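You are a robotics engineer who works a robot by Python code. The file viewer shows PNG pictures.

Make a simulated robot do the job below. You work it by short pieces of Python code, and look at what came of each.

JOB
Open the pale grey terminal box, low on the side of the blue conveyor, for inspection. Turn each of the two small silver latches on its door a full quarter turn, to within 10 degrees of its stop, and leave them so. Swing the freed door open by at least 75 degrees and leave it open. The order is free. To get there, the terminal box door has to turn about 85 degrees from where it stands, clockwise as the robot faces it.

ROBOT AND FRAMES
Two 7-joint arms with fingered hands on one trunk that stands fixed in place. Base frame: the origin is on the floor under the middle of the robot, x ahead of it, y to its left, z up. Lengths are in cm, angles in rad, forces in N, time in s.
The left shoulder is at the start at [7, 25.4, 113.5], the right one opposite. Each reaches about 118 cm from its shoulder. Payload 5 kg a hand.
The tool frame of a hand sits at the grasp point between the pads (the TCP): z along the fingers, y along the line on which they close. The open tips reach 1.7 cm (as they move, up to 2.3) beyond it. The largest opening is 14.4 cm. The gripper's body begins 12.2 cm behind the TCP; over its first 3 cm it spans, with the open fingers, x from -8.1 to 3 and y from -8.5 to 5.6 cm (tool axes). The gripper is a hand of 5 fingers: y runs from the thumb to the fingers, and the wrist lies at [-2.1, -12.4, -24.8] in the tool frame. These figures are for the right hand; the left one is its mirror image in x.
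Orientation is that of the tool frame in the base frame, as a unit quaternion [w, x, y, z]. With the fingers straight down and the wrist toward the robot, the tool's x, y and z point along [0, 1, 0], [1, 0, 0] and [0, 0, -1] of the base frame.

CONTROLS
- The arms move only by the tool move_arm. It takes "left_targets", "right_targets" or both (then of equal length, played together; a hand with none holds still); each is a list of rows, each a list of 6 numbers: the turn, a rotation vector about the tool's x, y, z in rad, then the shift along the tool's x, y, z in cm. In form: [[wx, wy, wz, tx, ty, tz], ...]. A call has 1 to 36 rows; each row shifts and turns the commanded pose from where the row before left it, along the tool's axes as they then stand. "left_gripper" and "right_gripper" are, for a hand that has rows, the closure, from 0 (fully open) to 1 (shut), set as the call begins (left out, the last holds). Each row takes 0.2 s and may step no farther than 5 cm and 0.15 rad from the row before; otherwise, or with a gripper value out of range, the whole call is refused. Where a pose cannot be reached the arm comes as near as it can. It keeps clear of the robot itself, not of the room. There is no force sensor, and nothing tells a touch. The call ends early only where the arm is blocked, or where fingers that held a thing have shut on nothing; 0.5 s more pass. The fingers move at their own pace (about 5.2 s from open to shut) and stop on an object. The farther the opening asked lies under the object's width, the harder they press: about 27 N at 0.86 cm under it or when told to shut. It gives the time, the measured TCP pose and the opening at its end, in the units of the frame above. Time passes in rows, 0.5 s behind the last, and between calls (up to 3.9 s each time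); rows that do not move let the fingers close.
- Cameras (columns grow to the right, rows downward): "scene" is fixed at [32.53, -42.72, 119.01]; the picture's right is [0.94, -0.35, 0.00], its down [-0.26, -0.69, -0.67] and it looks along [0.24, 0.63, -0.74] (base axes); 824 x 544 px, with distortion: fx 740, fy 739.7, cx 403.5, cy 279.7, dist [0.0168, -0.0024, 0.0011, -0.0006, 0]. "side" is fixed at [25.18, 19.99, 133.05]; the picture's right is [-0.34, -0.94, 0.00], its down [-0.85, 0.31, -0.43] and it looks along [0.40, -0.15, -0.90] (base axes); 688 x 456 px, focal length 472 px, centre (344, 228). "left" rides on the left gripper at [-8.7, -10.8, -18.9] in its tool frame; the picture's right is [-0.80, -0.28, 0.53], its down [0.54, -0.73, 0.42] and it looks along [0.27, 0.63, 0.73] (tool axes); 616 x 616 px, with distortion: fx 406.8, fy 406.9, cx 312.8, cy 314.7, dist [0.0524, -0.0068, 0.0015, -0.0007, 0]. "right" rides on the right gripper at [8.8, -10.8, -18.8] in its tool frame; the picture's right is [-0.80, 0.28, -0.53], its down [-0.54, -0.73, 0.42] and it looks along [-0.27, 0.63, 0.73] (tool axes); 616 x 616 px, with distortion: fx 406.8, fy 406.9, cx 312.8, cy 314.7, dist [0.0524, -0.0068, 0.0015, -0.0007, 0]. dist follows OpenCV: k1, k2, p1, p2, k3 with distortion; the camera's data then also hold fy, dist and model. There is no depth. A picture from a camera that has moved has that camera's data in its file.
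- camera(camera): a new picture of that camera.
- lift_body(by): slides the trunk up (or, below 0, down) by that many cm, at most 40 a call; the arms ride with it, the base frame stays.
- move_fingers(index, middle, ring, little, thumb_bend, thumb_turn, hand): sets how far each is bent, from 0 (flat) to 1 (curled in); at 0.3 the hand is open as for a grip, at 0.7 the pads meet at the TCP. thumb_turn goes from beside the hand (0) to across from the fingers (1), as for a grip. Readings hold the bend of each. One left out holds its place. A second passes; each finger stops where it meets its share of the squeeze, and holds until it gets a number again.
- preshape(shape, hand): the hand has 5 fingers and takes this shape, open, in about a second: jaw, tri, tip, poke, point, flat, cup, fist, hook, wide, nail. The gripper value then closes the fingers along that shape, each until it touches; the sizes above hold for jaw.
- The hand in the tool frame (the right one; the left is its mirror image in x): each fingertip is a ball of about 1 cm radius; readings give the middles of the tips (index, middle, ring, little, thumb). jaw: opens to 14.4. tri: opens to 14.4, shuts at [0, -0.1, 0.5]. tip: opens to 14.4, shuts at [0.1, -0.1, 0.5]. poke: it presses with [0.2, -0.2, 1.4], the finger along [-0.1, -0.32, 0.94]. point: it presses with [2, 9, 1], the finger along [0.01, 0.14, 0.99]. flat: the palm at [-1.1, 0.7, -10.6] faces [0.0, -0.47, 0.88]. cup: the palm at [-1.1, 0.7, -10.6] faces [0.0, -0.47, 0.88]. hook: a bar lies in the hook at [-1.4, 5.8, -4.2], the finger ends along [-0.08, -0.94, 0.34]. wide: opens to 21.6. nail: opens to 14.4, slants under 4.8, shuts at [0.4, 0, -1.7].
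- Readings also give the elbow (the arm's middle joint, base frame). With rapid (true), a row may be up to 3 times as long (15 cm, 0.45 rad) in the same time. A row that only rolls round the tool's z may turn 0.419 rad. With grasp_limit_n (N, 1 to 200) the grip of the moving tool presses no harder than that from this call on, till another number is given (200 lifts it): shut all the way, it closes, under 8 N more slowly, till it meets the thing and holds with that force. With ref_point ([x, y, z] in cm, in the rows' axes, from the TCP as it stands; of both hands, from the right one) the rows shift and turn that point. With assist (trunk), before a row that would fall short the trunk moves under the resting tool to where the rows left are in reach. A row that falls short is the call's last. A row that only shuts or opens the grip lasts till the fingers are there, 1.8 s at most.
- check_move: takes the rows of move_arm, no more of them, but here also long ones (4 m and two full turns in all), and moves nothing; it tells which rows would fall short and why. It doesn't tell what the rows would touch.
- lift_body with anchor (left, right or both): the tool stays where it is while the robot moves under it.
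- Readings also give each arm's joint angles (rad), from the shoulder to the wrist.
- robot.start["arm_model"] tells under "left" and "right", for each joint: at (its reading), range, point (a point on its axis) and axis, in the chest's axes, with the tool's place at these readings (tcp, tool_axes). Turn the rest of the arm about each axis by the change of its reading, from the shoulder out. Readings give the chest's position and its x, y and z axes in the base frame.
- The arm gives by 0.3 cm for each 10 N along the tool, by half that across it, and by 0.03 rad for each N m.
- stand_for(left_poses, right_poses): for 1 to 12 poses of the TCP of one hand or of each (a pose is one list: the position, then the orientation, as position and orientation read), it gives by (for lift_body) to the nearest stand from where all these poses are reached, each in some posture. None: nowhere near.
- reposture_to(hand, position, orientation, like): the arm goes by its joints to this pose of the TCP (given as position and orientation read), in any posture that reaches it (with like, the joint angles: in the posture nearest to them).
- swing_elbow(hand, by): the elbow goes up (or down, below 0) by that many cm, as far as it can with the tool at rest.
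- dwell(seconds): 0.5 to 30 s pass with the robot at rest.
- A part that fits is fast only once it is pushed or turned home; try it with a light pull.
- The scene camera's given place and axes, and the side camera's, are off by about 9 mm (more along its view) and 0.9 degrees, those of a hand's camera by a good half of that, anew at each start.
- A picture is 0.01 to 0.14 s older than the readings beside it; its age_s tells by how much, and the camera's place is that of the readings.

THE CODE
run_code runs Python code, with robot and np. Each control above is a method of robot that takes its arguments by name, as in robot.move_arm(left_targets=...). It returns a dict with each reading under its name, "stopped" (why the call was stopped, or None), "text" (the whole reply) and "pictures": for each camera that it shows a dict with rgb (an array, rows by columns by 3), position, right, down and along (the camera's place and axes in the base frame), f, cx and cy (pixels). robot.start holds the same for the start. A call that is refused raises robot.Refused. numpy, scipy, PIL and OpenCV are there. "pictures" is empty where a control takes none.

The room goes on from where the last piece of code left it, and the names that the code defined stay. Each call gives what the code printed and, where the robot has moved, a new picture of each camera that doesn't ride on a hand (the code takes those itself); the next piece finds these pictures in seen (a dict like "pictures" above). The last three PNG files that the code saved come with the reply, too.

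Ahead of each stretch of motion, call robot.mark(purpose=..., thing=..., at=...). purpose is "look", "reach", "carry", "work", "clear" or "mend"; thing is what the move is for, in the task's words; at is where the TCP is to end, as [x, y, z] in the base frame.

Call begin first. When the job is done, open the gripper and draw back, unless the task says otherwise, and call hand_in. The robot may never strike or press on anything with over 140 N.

Request:
begin()

```text
The code runs in /workdir/runs/start0.
t: 0.0
left_position: [56.74, 33.85, 67.17]
left_orientation: [0.0, 0.707, 0.707, -0.001]
left_finger_gap: 14.35
left_shape: jaw
left_bend: [0.3, 0.3, 0.3, 0.3, 0.3, 0.97]
left_fingertips: [[-0.97, 8.1, 0.51], [1.65, 8.16, 0.6], [3.94, 8.27, 0.09], [6.08, 8.0, -2.61], [-0.08, -8.25, 0.26]]
left_joint angles: [-0.077, 0.492, 0.017, 2.286, 0.374, -1.506, 0.304]
left_elbow: [7.2, 47.47, 72.07]
right_position: [81.46, -17.16, 68.3]
right_orientation: [-0.001, 0.707, 0.707, -0.001]
right_finger_gap: 14.34
right_shape: jaw
right_bend: [0.3, 0.3, 0.3, 0.3, 0.3, 0.97]
right_fingertips: [[0.84, 8.07, 0.47], [-1.54, 8.25, 0.51], [-3.84, 8.29, 0.03], [-6.05, 7.97, -2.59], [0.01, -8.33, 0.32]]
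right_joint angles: [0.876, 0.623, -1.03, 1.688, 0.531, -1.29, 0.911]
right_elbow: [38.59, -50.19, 89.09]
trunk travel left (down, up): [-23.2, 70.8]
chest position: [0.52, -0.04, 113.46]
chest axes: [[1.0, 0.0, -0.0046], [0.0, 1.0, -0.0003], [0.0046, 0.0003, 1.0]]
at 0 s; pictures: scene, side
```

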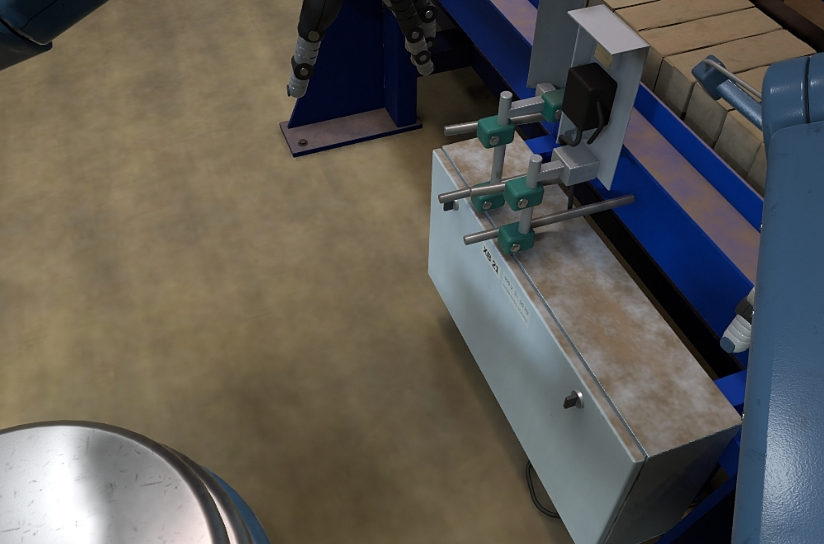

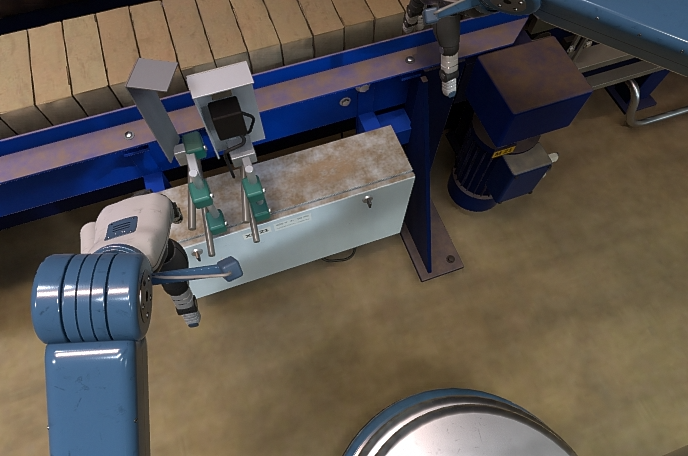

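```python
import numpy as np, cv2
from PIL import Image
print(robot.start.keys())
print(robot.start['arm_model'])
P={}
for c in ['scene','side','left','right']:
    r=robot.camera(camera=c)
    P[c]=r['pictures'][c]
    print(c,{k:v for k,v in P[c].items() if k!='rgb'})
    Image.fromarray(P[c]['rgb']).save(f'{c}0.png')
def crop(img,x0,y0,x1,y1,s,name):
    im=Image.fromarray(img).crop((x0,y0,x1,y1)).resize(((x1-x0)*s,(y1-y0)*s),Image.BICUBIC); im.save(name)
crop(P['scene']['rgb'],400,120,760,544,3,'a.png')
```

```text
dict_keys(['stopped', 'text', 't', 'left_position', 'left_orientation', 'left_finger_gap', 'left_shape', 'left_bend', 'left_fingertips', 'left_joint angles', 'left_elbow', 'right_position', 'right_orientation', 'right_finger_gap', 'right_shape', 'right_bend', 'right_fingertips', 'right_joint angles', 'right_elbow', 'trunk travel left (down, up)', 'chest position', 'chest axes', 'pictures', 'arm_model'])
{'left': {'at': [-0.07714, 0.49183, 0.01763, 2.28638, 0.3742, -1.50674, 0.30334], 'range': [[-1.15192, 2.96706], [-0.40143, 2.56563], [-2.56563, 2.56563], [0.03491, 2.51327], [-2.86234, 2.86234], [-2.00713, 2.00713], [-3.00197, 3.00197]], 'point': [[6.48, 17.13, 0.08], [6.48, 25.33, 0.08], [5.58, 31.97, -12.26], [7.0, 47.5, -41.28], [20.12, 44.67, -36.46], [43.47, 35.91, -20.94], [46.82, 35.91, -25.31]], 'axis': [[0.0, -1.0, -0.0003], [0.9974, 0.0, -0.0725], [0.0639, -0.4726, 0.879], [-0.0167, -0.8811, -0.4726], [-0.795, 0.2983, -0.5281], [-0.2372, -0.9543, -0.182], [-0.6081, -0.0002, 0.7939]], 'slides': [False, False, False, False, False, False, False], 'tcp': [56.1, 33.79, -45.67], 'tool_axes': [[0.0, 1.0, 0.0003], [1.0, 0.0, 0.0078], [0.0078, 0.0003, -1.0]]}, 'right': {'at': [0.87633, 0.62291, -1.03027, 1.68721, 0.52971, -1.29015, 0.91106], 'range': [[-1.15192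, 2.96706], [-0.40143, 2.56563], [-2.56563, 2.56563], [0.03491, 2.51327], [-2.86234, 2.86234], [-2.00713, 2.00713], [-3.00197, 3.00197]], 'point': [[6.48, -17.21, 0.07], [6.48, -25.41, 0.06], [15.27, -33.6, -7.2], [38.3, -50.26, -23.86], [49.57, -41.52, -23.72], [68.25, -19.21, -19.66], [71.6, -19.21, -24.02]], 'axis': [[0.0, -1.0, -0.0003], [-0.6364, 0.0003, -0.7713], [0.6264, -0.5833, -0.5171], [0.3141, -0.4182, 0.8523], [0.6358, 0.7593, 0.1383], [0.6273, -0.6128, 0.4806], [0.6082, 0.0001, -0.7938]], 'slides': [False, False, False, False, False, False, False], 'tcp': [80.88, -17.08, -44.38], 'tool_axes': [[-0.0001, 1.0, 0.0], [1.0, 0.0001, 0.008], [0.008, 0.0, -1.0]]}}
scene {'position': array([ 32.53, -42.72, 119.01]), 'right': array([ 0.9362, -0.3515,  0.    ]), 'down': array([-0.2609, -0.6949, -0.6701]), 'along': array([ 0.2355,  0.6274, -0.7423]), 'f': 740.0, 'cx': 403.5, 'cy': 279.7, 'fy': 739.7, 'dist': array([ 0.0168, -0.0024,  0.0011, -0.0006,  0.    ]), 'model': 'radial', 'age_s': 0.047}
side {'position': array([ 25.18,  19.99, 133.05]), 'right': array([-0.3423, -0.9396,  0.    ]), 'down': array([-0.8502,  0.3097, -0.4258]), 'along': array([ 0.4001, -0.1457, -0.9048]), 'f': 471.9, 'cx': 344.0, 'cy': 228.0, 'age_s': 0.046}
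left {'position': array([45.99, 25.09, 85.84]), 'right': array([-0.2842, -0.7961, -0.5342]), 'down': array([-0.7265,  0.5424, -0.4218]), 'along': array([ 0.6256,  0.2682, -0.7326]), 'f': 406.8, 'cx': 312.8, 'cy': 314.7, 'fy': 406.9, 'dist': array([ 0.0524, -0.0068,  0.0015, -0.0007,  0.    ]), 'model': 'radial', 'age_s': 0.039}
right {'position': array([70.76, -8.31, 87.37]), 'right': array([ 0.2855, -0.7954,  0.5346]), 'down': array([-0.7253, -0.5439, -0.422 ]), 'along': array([ 0.6265, -0.2672, -0.7322]), 'f': 406.8, 'cx': 312.8, 'cy': 314.7, 'fy': 406.9, 'dist': array([ 0.0524, -0.0068,  0.0015, -0.0007,  0.    ]), 'model': 'radial', 'age_s': 0.039}
at 0 s; pictures: left0.png, right0.png, a.png
```

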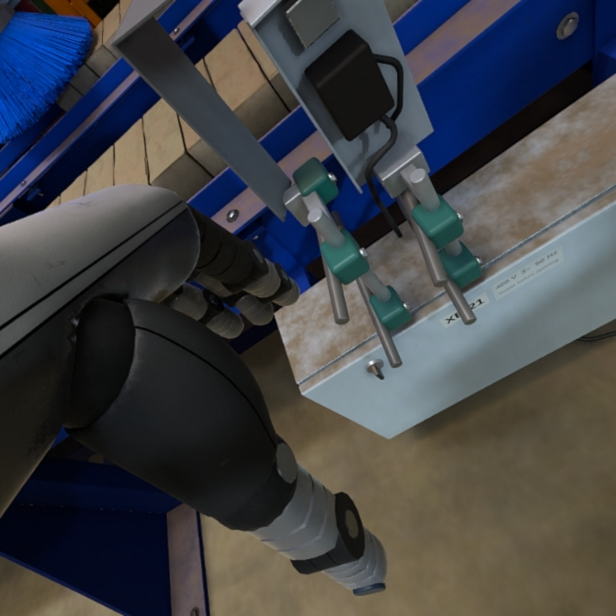

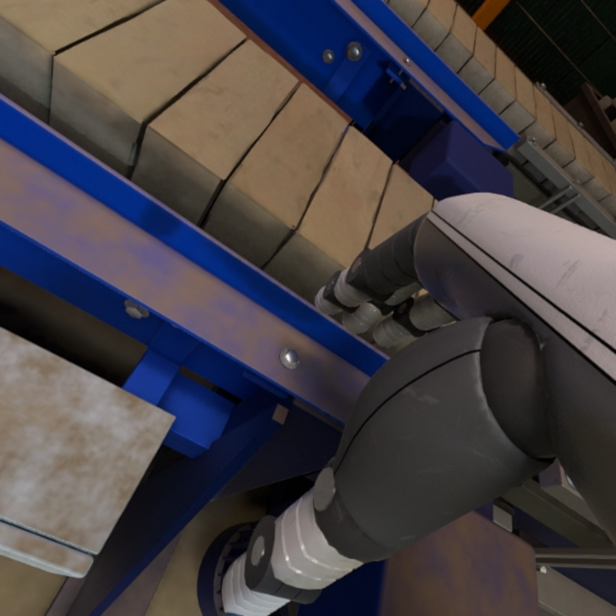

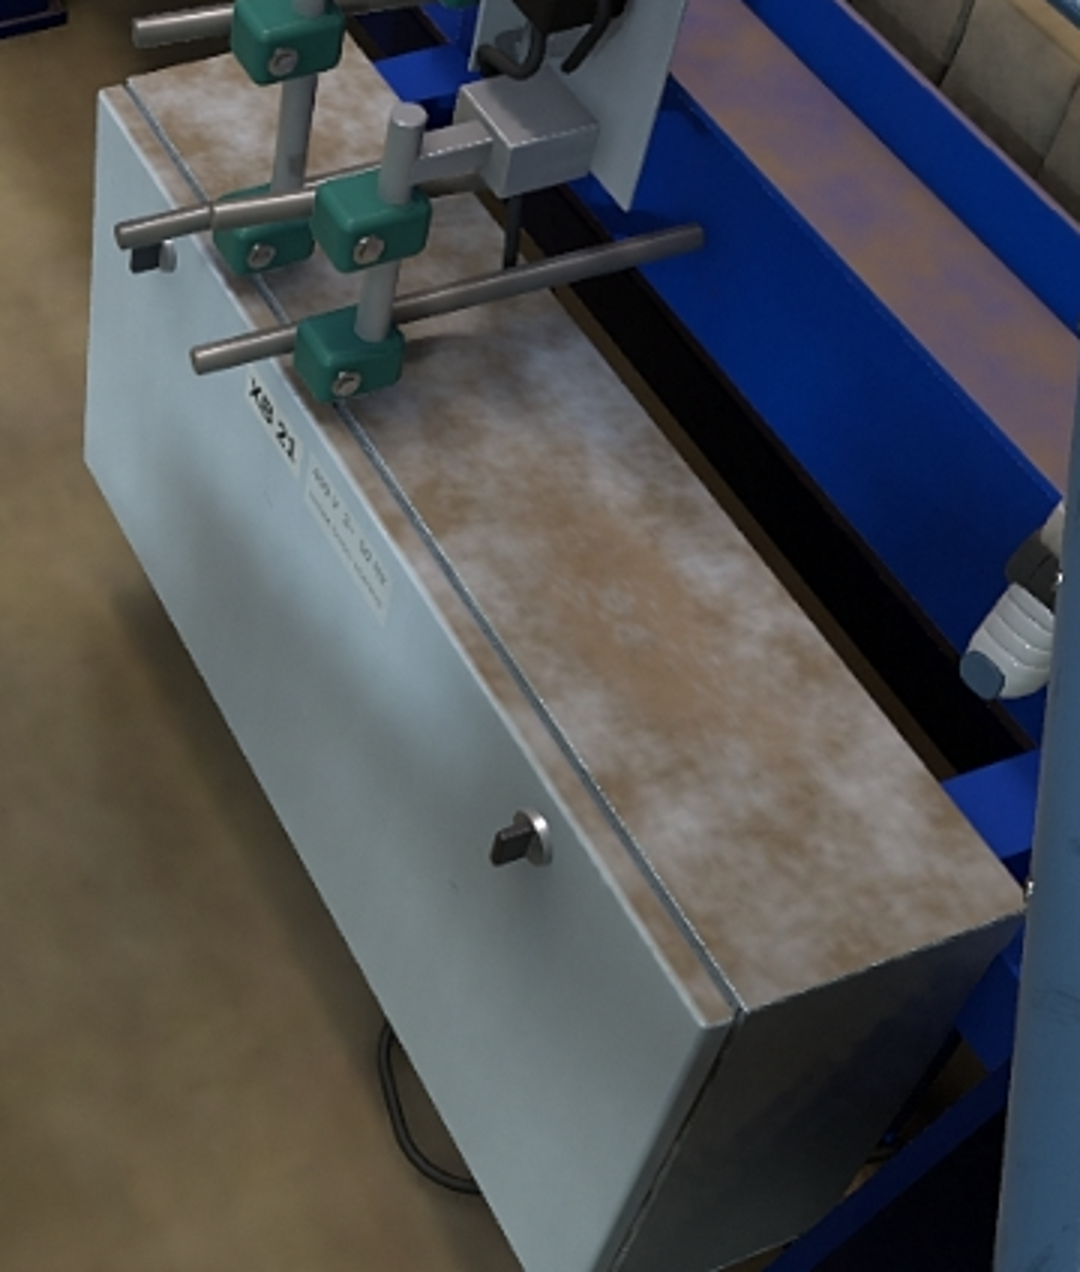

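```python
crop(P['side']['rgb'],160,110,440,320,4,'a.png')
crop(P['left']['rgb'],260,200,616,460,3,'b.png')
crop(P['scene']['rgb'],540,370,610,430,12,'c.png')
```

```text
at 0 s; pictures: a.png, b.png, c.png
```

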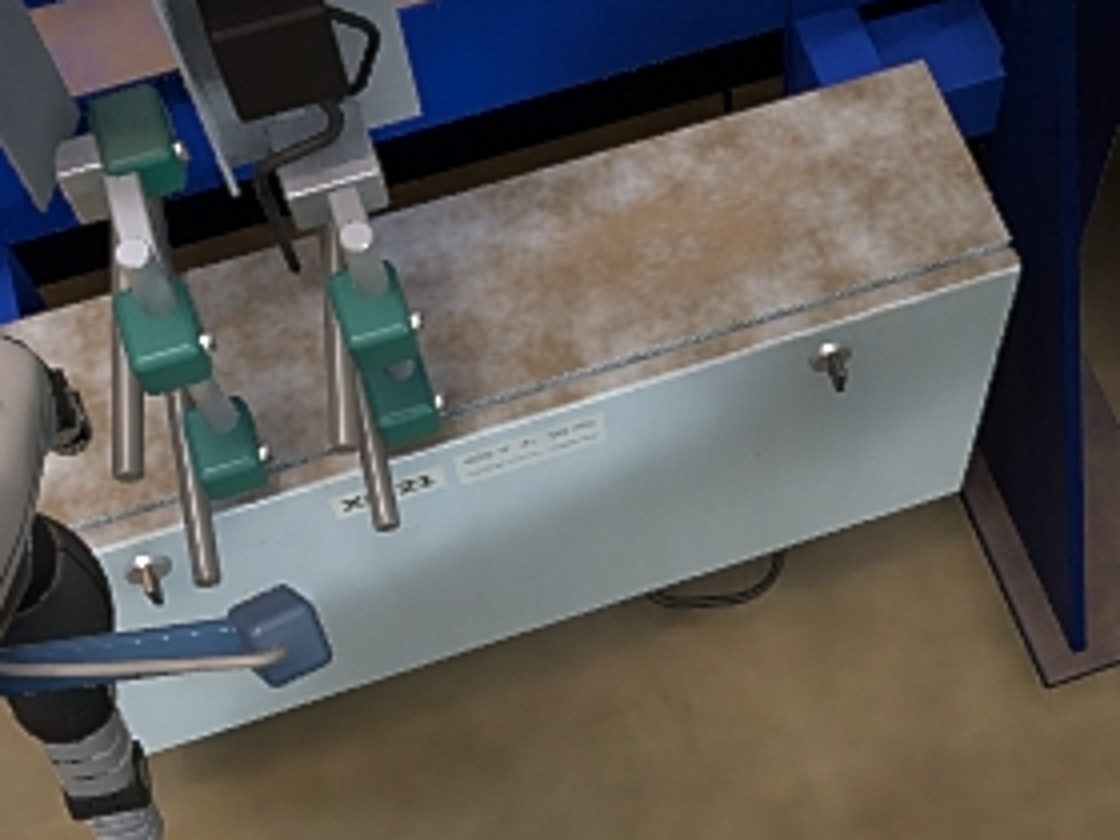

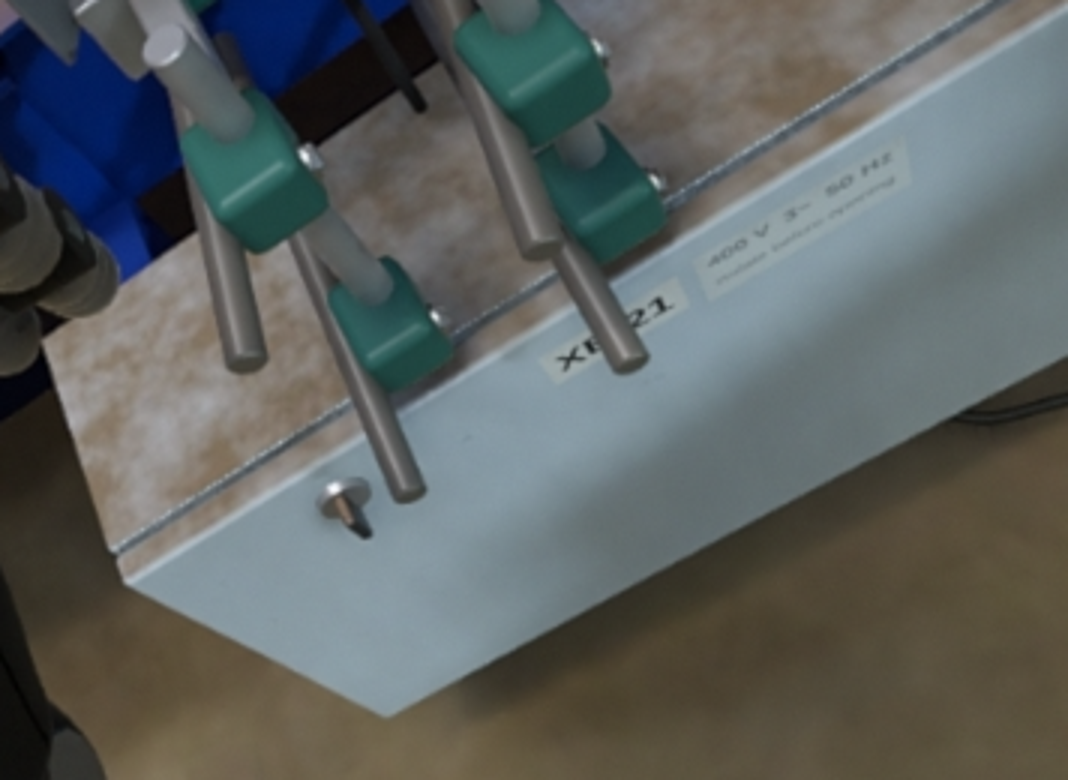

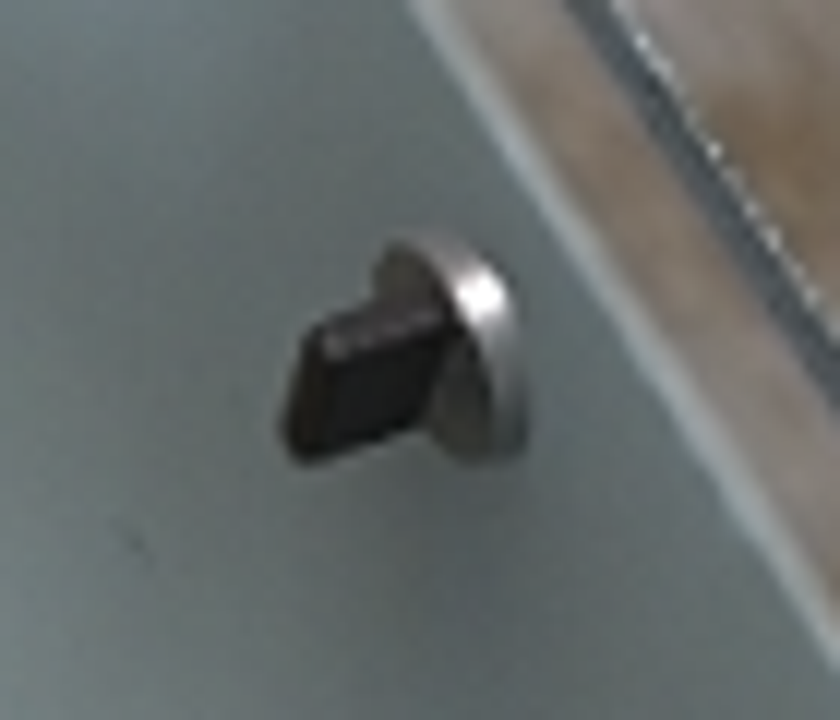

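```python
from scipy.spatial.transform import Rotation as Rot
from scipy.optimize import least_squares
def Kd(p):
    K=np.array([[p['f'],0,p['cx']],[0,p.get('fy',p['f']),p['cy']],[0,0,1.]])
    return K,np.array(p.get('dist',np.zeros(5)),float)
def Rc(p): return np.array([p['right'],p['down'],p['along']])
def ray(p,uv):
    K,d=Kd(p)
    n=cv2.undistortPoints(np.array([[uv]],float),K,d)[0,0]
    v=Rc(p).T@np.array([n[0],n[1],1.]); return np.array(p['position']),v/np.linalg.norm(v)
def proj(p,X):
    K,d=Kd(p); X=np.atleast_2d(np.array(X,float))
    Xc=(X-p['position'])@Rc(p).T
    uv,_=cv2.projectPoints(Xc,np.zeros(3),np.zeros(3),K,d); return uv[:,0]
def tri(obs):
    A=np.zeros((3,3));b=np.zeros(3)
    for p,uv in obs:
        o,v=ray(p,uv);M=np.eye(3)-np.outer(v,v);A+=M;b+=M@o
    X=np.linalg.solve(A,b)
    return X,[np.round(proj(p,X)[0]-uv,1) for p,uv in obs]
def sc(u,v): return (P['scene'],np.array([400+u/3-.5,120+v/3-.5]))
def sd(u,v): return (P['side'],np.array([160+u/4-.5,110+v/4-.5]))
def lf(u,v): return (P['left'],np.array([260+u/3-.5,200+v/3-.5]))
def rt(u,v): return (P['right'],np.array([u,v]))
pts={'door_TR':[sc(702,1027),sd(1018,266),rt(83,577)],
'door_TL':[sc(100,90),lf(127,583)],
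'door_BL':[sc(85,460),lf(387,716)],
'box_backR':[sc(1028,908),sd(921,60),rt(175,416)],
'box_frontR':[sc(745,1008),sd(1011,241),rt(97,555)],
'latchR_base':[sc(530,838),sd(830,355)],
'latchR_tip':[sc(495,850),sd(840,384)],
'latchL_base':[sd(148,570),lf(344,497)],
'latchL_tip':[sc(131,262),sd(157,597),lf(362,531)],
'rod1':[sc(196,360),sd(386,524),lf(630,363)],
'rod2':[sc(120,236),sd(343,446),lf(543,248)],
'rod3':[sd(206,580),lf(408,493)],
'rod4':[sc(136,32),sd(128,474),lf(245,362)],
'post1':[sc(407,112),sd(356,236)],
}
for k,o in pts.items():
    X,e=tri(o);print(k,np.round(X,1),e)
```

```text
door_TR [ 71.4 -13.8  43.1] [array([2.6, 0.3]), array([1.5, 0.3]), array([-5.7, -1.6])]
door_TL [70.9 45.3 44.6] [array([ 1.7, -1.7]), array([2. , 2.4])]
door_BL [71.7 46.3 14. ] [array([ 3.5, -2. ]), array([2.3, 4.1])]
box_backR [ 86.  -13.8  43.5] [array([ 2.5, -0.4]), array([1.1, 0.7]), array([-2.7, -1.3])]
box_frontR [ 73.  -13.8  43.6] [array([1.5, 0.9]), array([ 1.1, -0.3]), array([-5.1, -1.1])]
latchR_base [71.1 -2.3 40. ] [array([ 2.1, -1.3]), array([0.4, 1.3])]
latchR_tip [69.5 -2.3 39.8] [array([ 1.3, -0.9]), array([0.3, 0.8])]
latchL_base [70.5 35.9 42.6] [array([ 0.2, -0.4]), array([-0.1,  0.8])]
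latchL_tip [69.5 36.2 40.6] [array([ 3.8, -2.8]), array([0.5, 1.4]), array([2.2, 2.9])]
rod1 [67.2 23.7 45.5] [array([ 3.1, -2.2]), array([-0.4,  0.8]), array([3.6, 2.5])]
rod2 [64.9 23.9 55.9] [array([ 17.1, -14.7]), array([2.7, 8.4]), array([12.9, 10.9])]
rod3 [66.3 32.4 48. ] [array([ 0.2, -0.3]), array([-0.2,  0.6])]
rod4 [67.4 33.1 57.8] [array([ 2.3, -2. ]), array([0.8, 1.3]), array([0.7, 1.6])]
post1 [74.1 20.5 60.5] [array([ 1.3, -1. ]), array([0.3, 1.1])]
at 0 s; pictures: none, as the robot has not moved
```

```python
from PIL import ImageDraw
def tiles(items,name,half=15,s=12,cols=4):
    W=2*half*s
    rows=(len(items)+cols-1)//cols
    out=Image.new('RGB',(cols*W,rows*W))
    for i,(p,u,v) in enumerate(items):
        u=int(u);v=int(v)
        im=Image.fromarray(p['rgb']).crop((u-half,v-half,u+half,v+half)).resize((W,W),Image.BICUBIC)
        a=np.array(im).astype(float); a=255*(a/255)**0.75; im=Image.fromarray(a.astype('uint8'))
        d=ImageDraw.Draw(im)
        for k in range(u-half,u+half):
            if k%5==0: x=(k-(u-half)+.5)*s; d.line([x,0,x,8],fill='red'); d.text((x-8,9),str(k),fill='yellow')
        for k in range(v-half,v+half):
            if k%5==0: y=(k-(v-half)+.5)*s; d.line([0,y,8,y],fill='red'); d.text((10,y-5),str(k),fill='yellow')
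        out.paste(im,((i%cols)*W,(i//cols)*W))
    out.save(name)
tiles([(P['scene'],573,400),(P['side'],368,201),(P['scene'],451,205),(P['side'],197,254),(P['left'],375,369),(P['left'],302,390)],'a.png',cols=3)
def bright(img,g=0.6): return (255*(img/255.)**g).astype('uint8')
crop(bright(P['scene']['rgb']),0,0,824,544,2,'b.png')
crop(bright(P['side']['rgb']),0,0,688,456,2,'c.png')
```

```text
at 0 s; pictures: a.png, b.png, c.png
```

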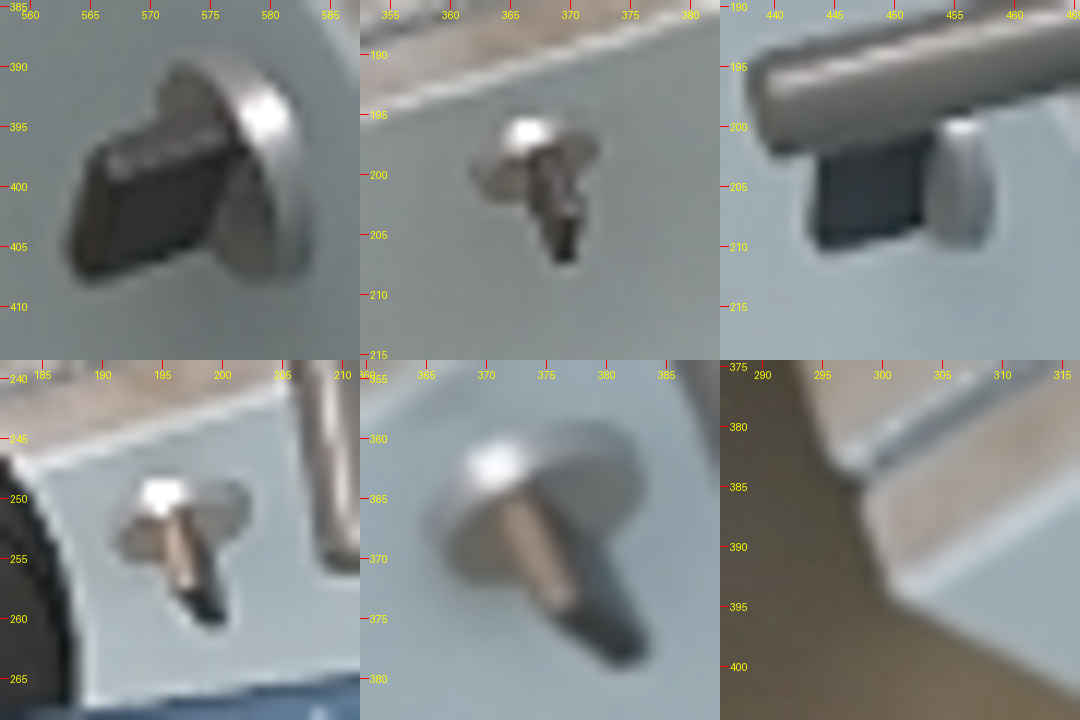

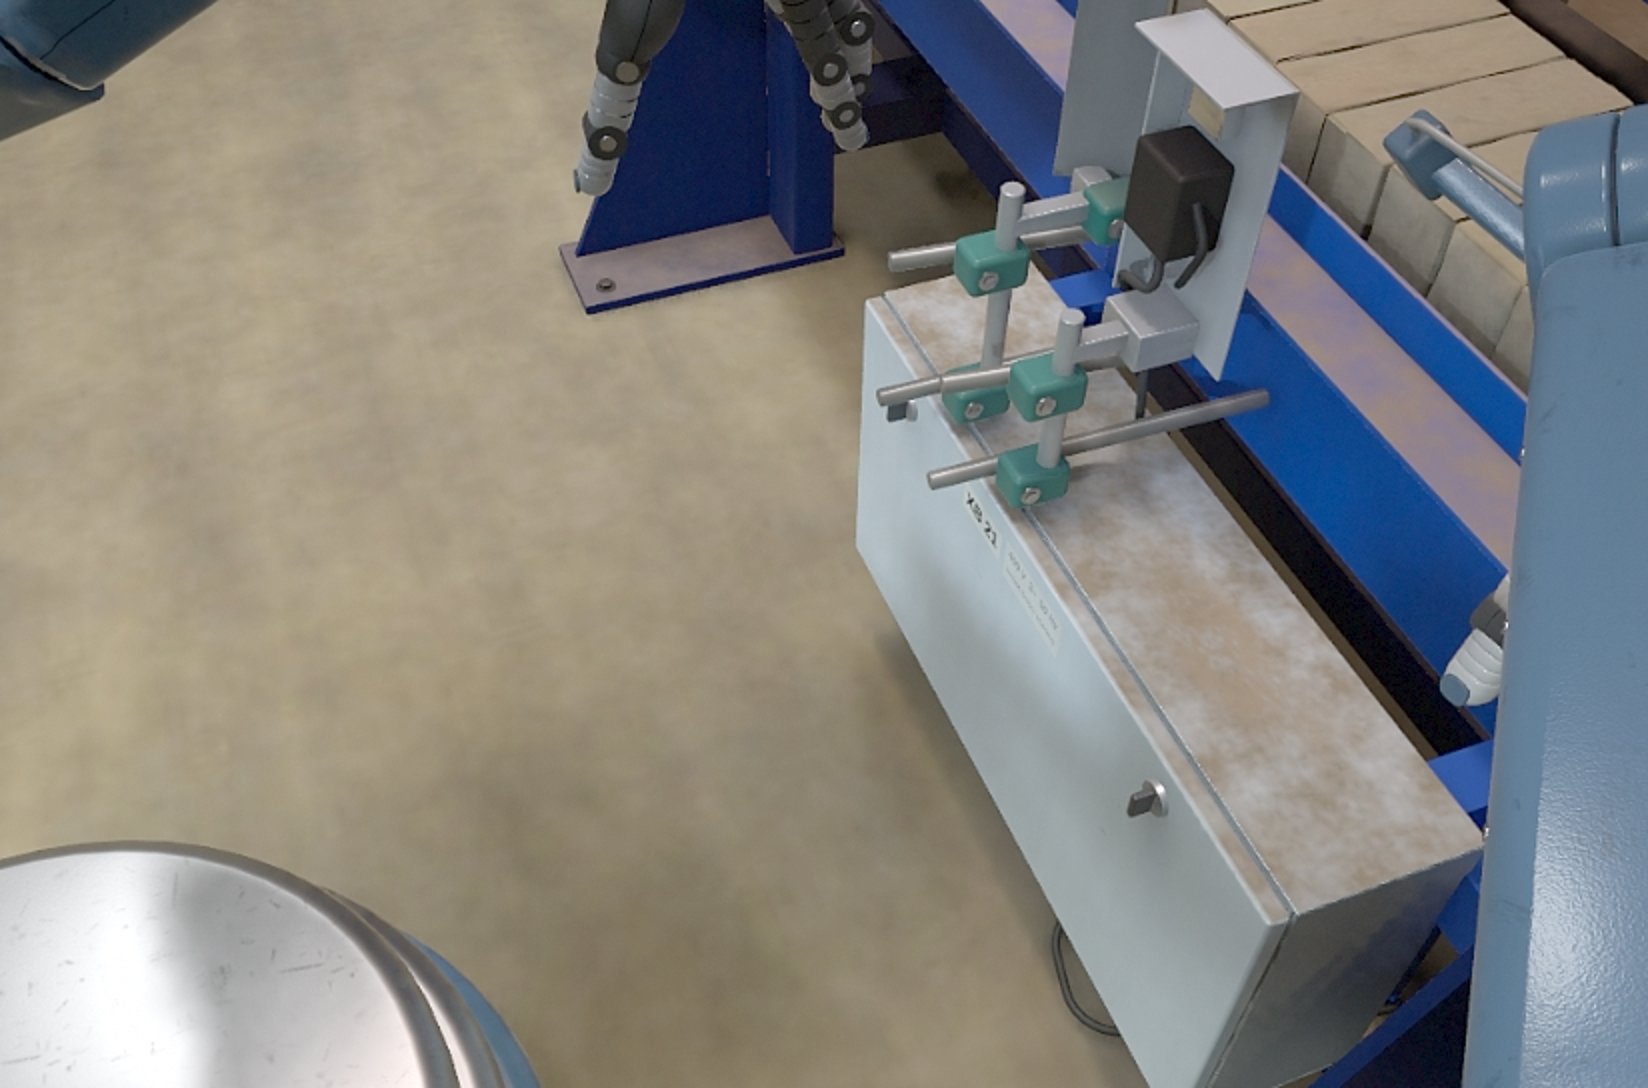

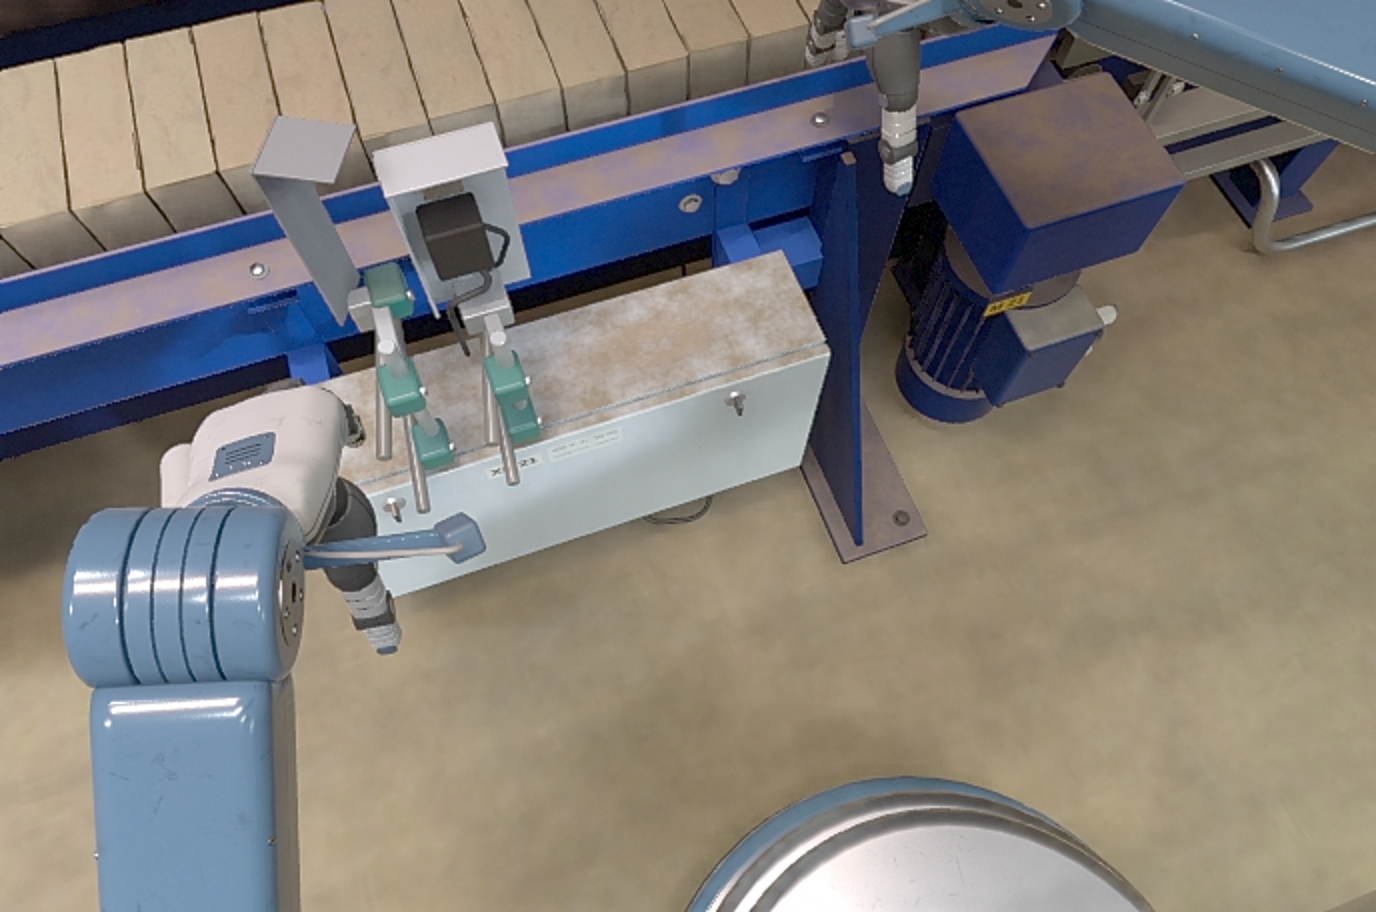

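```python
S,D,L,R_=P['scene'],P['side'],P['left'],P['right']
tiles([(S,636,461),(D,414,176),(R_,83,574),(S,740,423),(D,390,125),(R_,173,417),(S,434,150),(S,429,273),(L,389,437),(D,401,233),(S,526,140),(L,275,314)],'a.png',half=12,s=12,cols=4)
tiles([(S,466,240),(D,256,240),(L,470,320),(S,441,198),(D,211,254),(L,396,363),(S,446,131),(D,192,228),(L,342,320),(S,506,95),(D,193,173),(L,315,216)],'b.png',half=12,s=12,cols=4)
tiles([(D,129,135),(L,232,216),(D,410,60),(R_,289,358),(D,345,102),(L,568,25),(S,536,158),(D,249,169),(L,418,175),(S,648,46),(D,248,62),(S,613,54)],'c.png',half=12,s=12,cols=4)
```

```text
at 0 s; pictures: a.png, b.png, c.png
```

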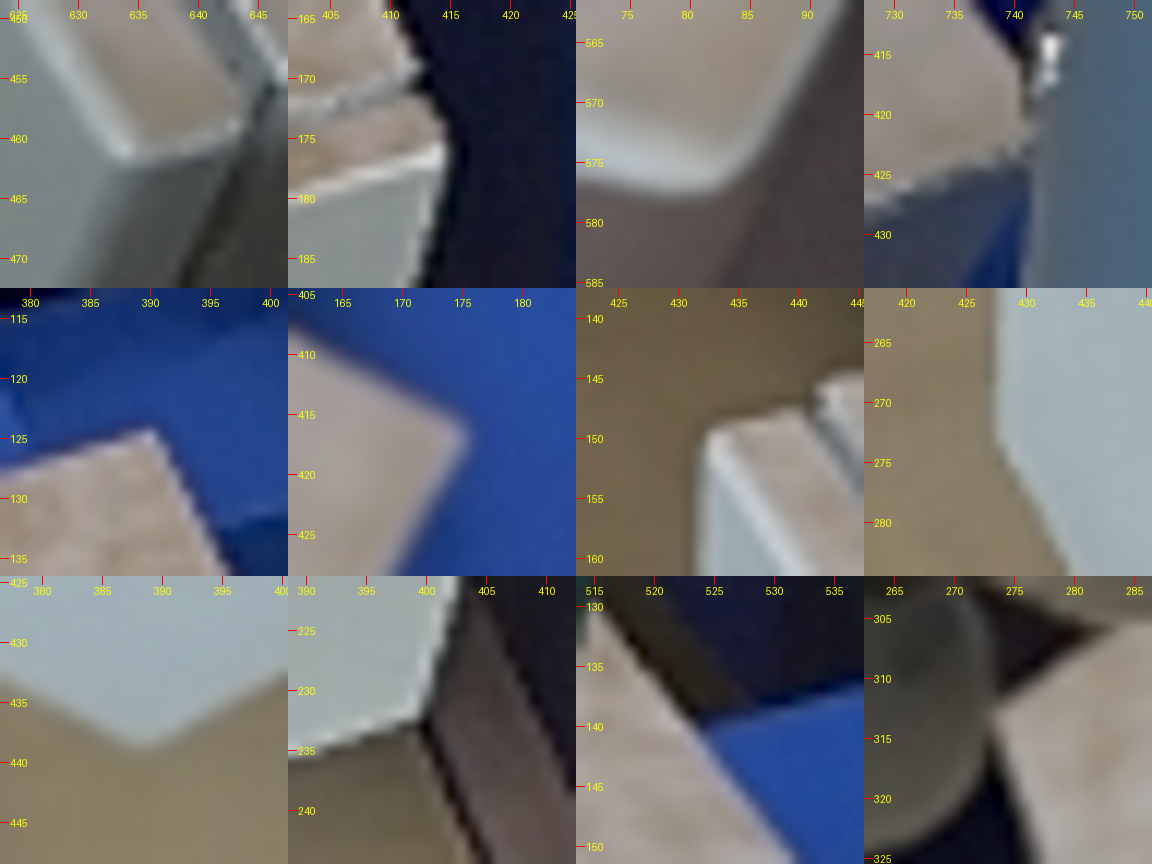

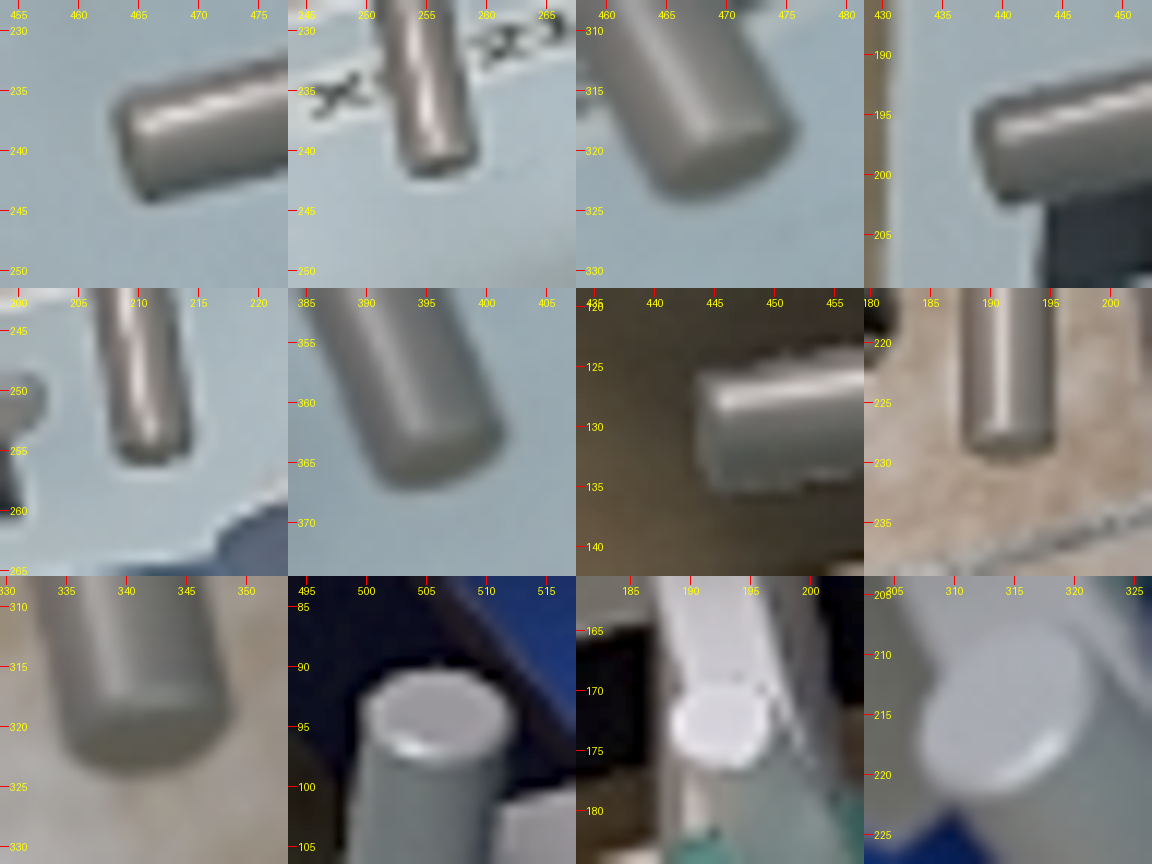

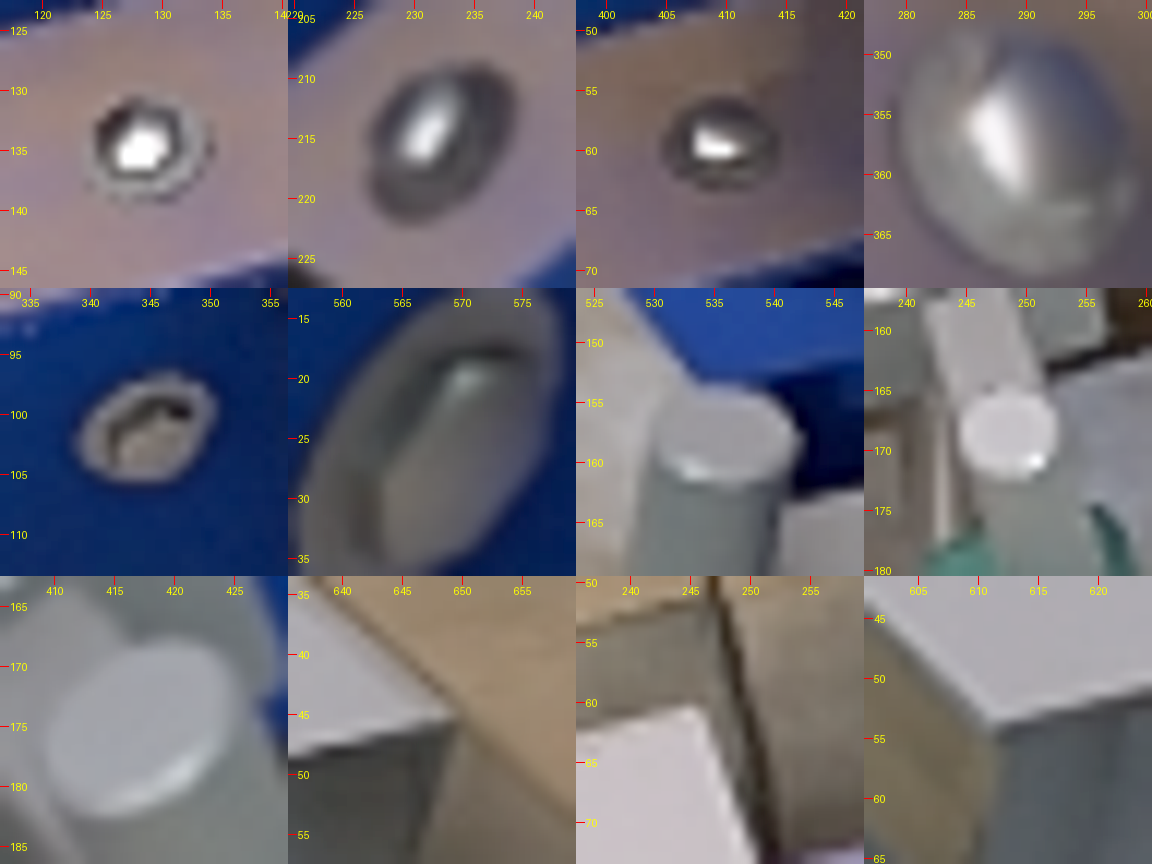

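```python
CAM=['scene','side','left','right']
def corr(p,c):
    R=Rot.from_rotvec(c[:3]).as_matrix()@Rc(p)
    q=dict(p); q['right'],q['down'],q['along']=R; q['position']=np.array(p['position'])+Rc(p).T@c[3:]; return q
for c in CAM: P[c]['name']=c
OBS=[]
def add(name,*a):
    for p,u,v in a: OBS.append((name,p,np.array([u,v],float)))
add('TR',(S,633.8,461.8),(D,414.7,176.6),(R_,83,577.5))
add('TL',(S,432.3,149.5),(L,301,393.8))
add('BL',(S,427.4,273.3),(L,388.3,439.3))
add('BR',(D,399.8,232.5))
add('kR',(S,742,423.6),(D,390.2,124.2),(R_,176,416.6))
add('kL',(L,273,312.5))
add('rod1',(S,464.6,240),(D,256,240.8),(L,469.6,320.6))
add('rod3',(S,439.3,198.5),(D,211.1,255),(L,396,364.3))
add('rod4',(S,444.6,130.5),(D,191.6,228.7),(L,341.8,320.6))
add('post2',(S,505.8,94),(D,192.5,172.7),(L,314.3,214.8))
add('post1',(S,535.8,157.7),(D,248.5,168.5),(L,417,175.3))
add('b1',(D,128.6,135),(L,232.2,215.5))
add('b2',(D,409.5,59.6),(R_,289.3,358.5))
add('b3',(D,344.7,101.3),(L,567.2,25.5))
add('hood',(S,649.8,45),(D,245.5,60.2))
add('Rwt',(S,565.6,398),(D,370,202.8))
add('Rwb',(S,563.7,406.8),(D,369.5,207.2))
add('Lwt',(D,197.2,257.8),(L,376,374.6))
add('Lwb',(S,443.5,209.5),(D,199.3,260.4),(L,382,378.7))
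add('Rd',(S,577,398.8),(D,367,198.8))
add('Ld',(D,196.7,251.8),(L,374,365.5))
names=['x0','y0','z0','psi','W','H','Dp','yR','yL','zl','wp','wh']
m0=np.array([71,16,44,0,60,30,15,-19,19,-3.5,2,1.])
def model(m):
    x0,y0,z0,psi,W,H,Dp,yR,yL,zl,wp,wh=m
    d={'TR':[0,-W/2,0],'TL':[0,W/2,0],'BL':[0,W/2,-H],'BR':[0,-W/2,-H],'kR':[Dp,-W/2,0],'kL':[Dp,W/2,0],
       'Rwt':[-wp,yR,zl+wh],'Rwb':[-wp,yR,zl-wh],'Lwt':[-wp,yL,zl+wh],'Lwb':[-wp,yL,zl-wh],'Rd':[-.2,yR,zl],'Ld':[-.2,yL,zl]}
    Rz=Rot.from_rotvec([0,0,psi]).as_matrix()
    return {k:Rz@np.array(v)+[x0,y0,z0] for k,v in d.items()}
def BA(verbose=True):
    free=sorted({n for n,_,_ in OBS}-set(model(m0)))
    X0=np.concatenate([tri([(p,uv) for n,p,uv in OBS if n==f])[0] for f in free])
    nm=len(m0)
    def unpack(x):
        C={c:x[6*i:6*i+6] for i,c in enumerate(CAM)}; m=x[24:24+nm]
        X=model(m); X.update({f:x[24+nm+3*i:24+nm+3*i+3] for i,f in enumerate(free)}); return C,m,X
    def res(x):
        C,m,X=unpack(x); r=[]
        for n,p,uv in OBS: r+=list((proj(corr(p,C[p['name']]),X[n])[0]-uv)/0.5)
        for c in CAM:
            k=1 if c in('scene','side') else .55
            r+=list(C[c][:3]/(np.radians(.55)*k))+list(C[c][3:]/(np.array([.45,.45,.7])*k))
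        return np.array(r)
    s=least_squares(res,np.concatenate([np.zeros(24),m0,X0]),loss='soft_l1',f_scale=2)
    C,m,X=unpack(s.x); sd_=np.sqrt(np.diag(np.linalg.inv(s.jac.T@s.jac)))
    if verbose:
        print('cost',s.cost)
        for c in CAM: print(c,np.degrees(C[c][:3]).round(2),C[c][3:].round(2))
        for n,a,b in zip(names,m,sd_[24:]): print(n,round(a,3),'+-',round(b,3))
        for k,v in X.items(): print(k,v.round(2))
        r=res(s.x)[:2*len(OBS)].reshape(-1,2)*.5
        print([(n,p['name'],e.round(1)) for (n,p,_),e in zip(OBS,r) if abs(e).max()>.8])
    return C,m,X
C,m,X=BA()
# robot base rim
Sc,Dc=corr(S,C['scene']),corr(D,C['side'])
def atz(p,uv,z):
    o,v=ray(p,np.array(uv,float)); return o+v*(z-o[2])/v[2]
for z in [10,20,25,30,35,40]:
    print(z,[round(np.linalg.norm(atz(Sc,uv,z)[:2]),1) for uv in [(2,429),(70,421),(160,446),(215,500),(235,541)]],[round(np.linalg.norm(atz(Dc,uv,z)[:2]),1) for uv in [(365,454),(400,420),(470,402),(530,420),(567,454)]])
print('gusset',atz(Dc,(430,272),1),atz(Dc,(422,281),0),atz(Dc,(464,268),0),'left leg',atz(Sc,(293,156),0))
```

```text
cost 21.148709669946342
scene [ 0.18 -0.41  0.06] [0.12 0.32 0.45]
side [ 0.04 -0.24  0.47] [ 0.08 -0.09  0.31]
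left [ 0.07 -1.03 -0.02] [-0.13  0.07 -0.58]
right [-0.16  0.01 -0.08] [-0.   -0.04  0.23]
x0 71.78 +- 0.326
y0 15.76 +- 0.259
z0 42.727 +- 0.548
psi -0.002 +- 0.004
W 59.994 +- 0.476
H 30.076 +- 0.321
Dp 14.771 +- 0.151
yR -18.698 +- 0.163
yL 20.175 +- 0.154
zl -3.287 +- 0.096
wp 1.936 +- 0.051
wh 0.943 +- 0.053
TR [ 71.71 -14.24  42.73]
TL [71.85 45.76 42.73]
BL [71.85 45.76 12.65]
BR [ 71.71 -14.24  12.65]
kR [ 86.48 -14.27  42.73]
kL [86.62 45.72 42.73]
Rwt [69.8  -2.93 40.38]
Rwb [69.8  -2.93 38.5 ]
Lwt [69.89 35.94 40.38]
Lwb [69.89 35.94 38.5 ]
Rd [71.54 -2.94 39.44]
Ld [71.63 35.94 39.44]
b1 [90.76 39.9  57.89]
b2 [ 89.18 -17.86  59.61]
b3 [92.7  -5.06 47.83]
hood [83.39 15.3  76.02]
post1 [74.75 20.15 59.39]
post2 [74.67 29.41 62.94]
rod1 [67.42 23.13 44.58]
rod3 [67.39 32.37 44.64]
rod4 [67.83 32.84 56.57]
[('kR', 'scene', array([ 0.5, -1.1])), ('kR', 'side', array([0., 1.])), ('kL', 'left', array([1.4, 0.3]))]
10 [np.float64(40.8), np.float64(38.2), np.float64(33.0), np.float64(28.8), np.float64(27.0)] [np.float64(26.9), np.float64(26.9), np.float64(28.2), np.float64(30.2), np.float64(30.8)]
20 [np.float64(32.8), np.float64(31.3), np.float64(28.7), np.float64(27.0), np.float64(26.6)] [np.float64(27.3), np.float64(27.0), np.float64(27.0), np.float64(27.6), np.float64(27.3)]
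25 [np.float64(28.8), np.float64(28.0), np.float64(26.8), np.float64(26.5), np.float64(26.8)] [np.float64(27.5), np.float64(27.1), np.float64(26.5), np.float64(26.4), np.float64(25.6)]
30 [np.float64(25.0), np.float64(25.0), np.float64(25.3), np.float64(26.2), np.float64(27.1)] [np.float64(27.7), np.float64(27.2), np.float64(26.1), np.float64(25.2), np.float64(24.0)]
35 [np.float64(21.4), np.float64(22.2), np.float64(24.1), np.float64(26.3), np.float64(27.6)] [np.float64(27.9), np.float64(27.3), np.float64(25.7), np.float64(24.2), np.float64(22.5)]
40 [np.float64(18.0), np.float64(19.9), np.float64(23.4), np.float64(26.6), np.float64(28.3)] [np.float64(28.2), np.float64(27.5), np.float64(25.4), np.float64(23.3), np.float64(21.1)]
gusset [ 61.27579518 -21.06657666   1.        ] [ 59.76146559 -17.98889927   0.        ] [ 59.29699826 -31.51124132   0.        ] left leg [5.98714287e+01 1.05403261e+02 1.42108547e-14]
at 0 s; pictures: none, as the robot has not moved
```

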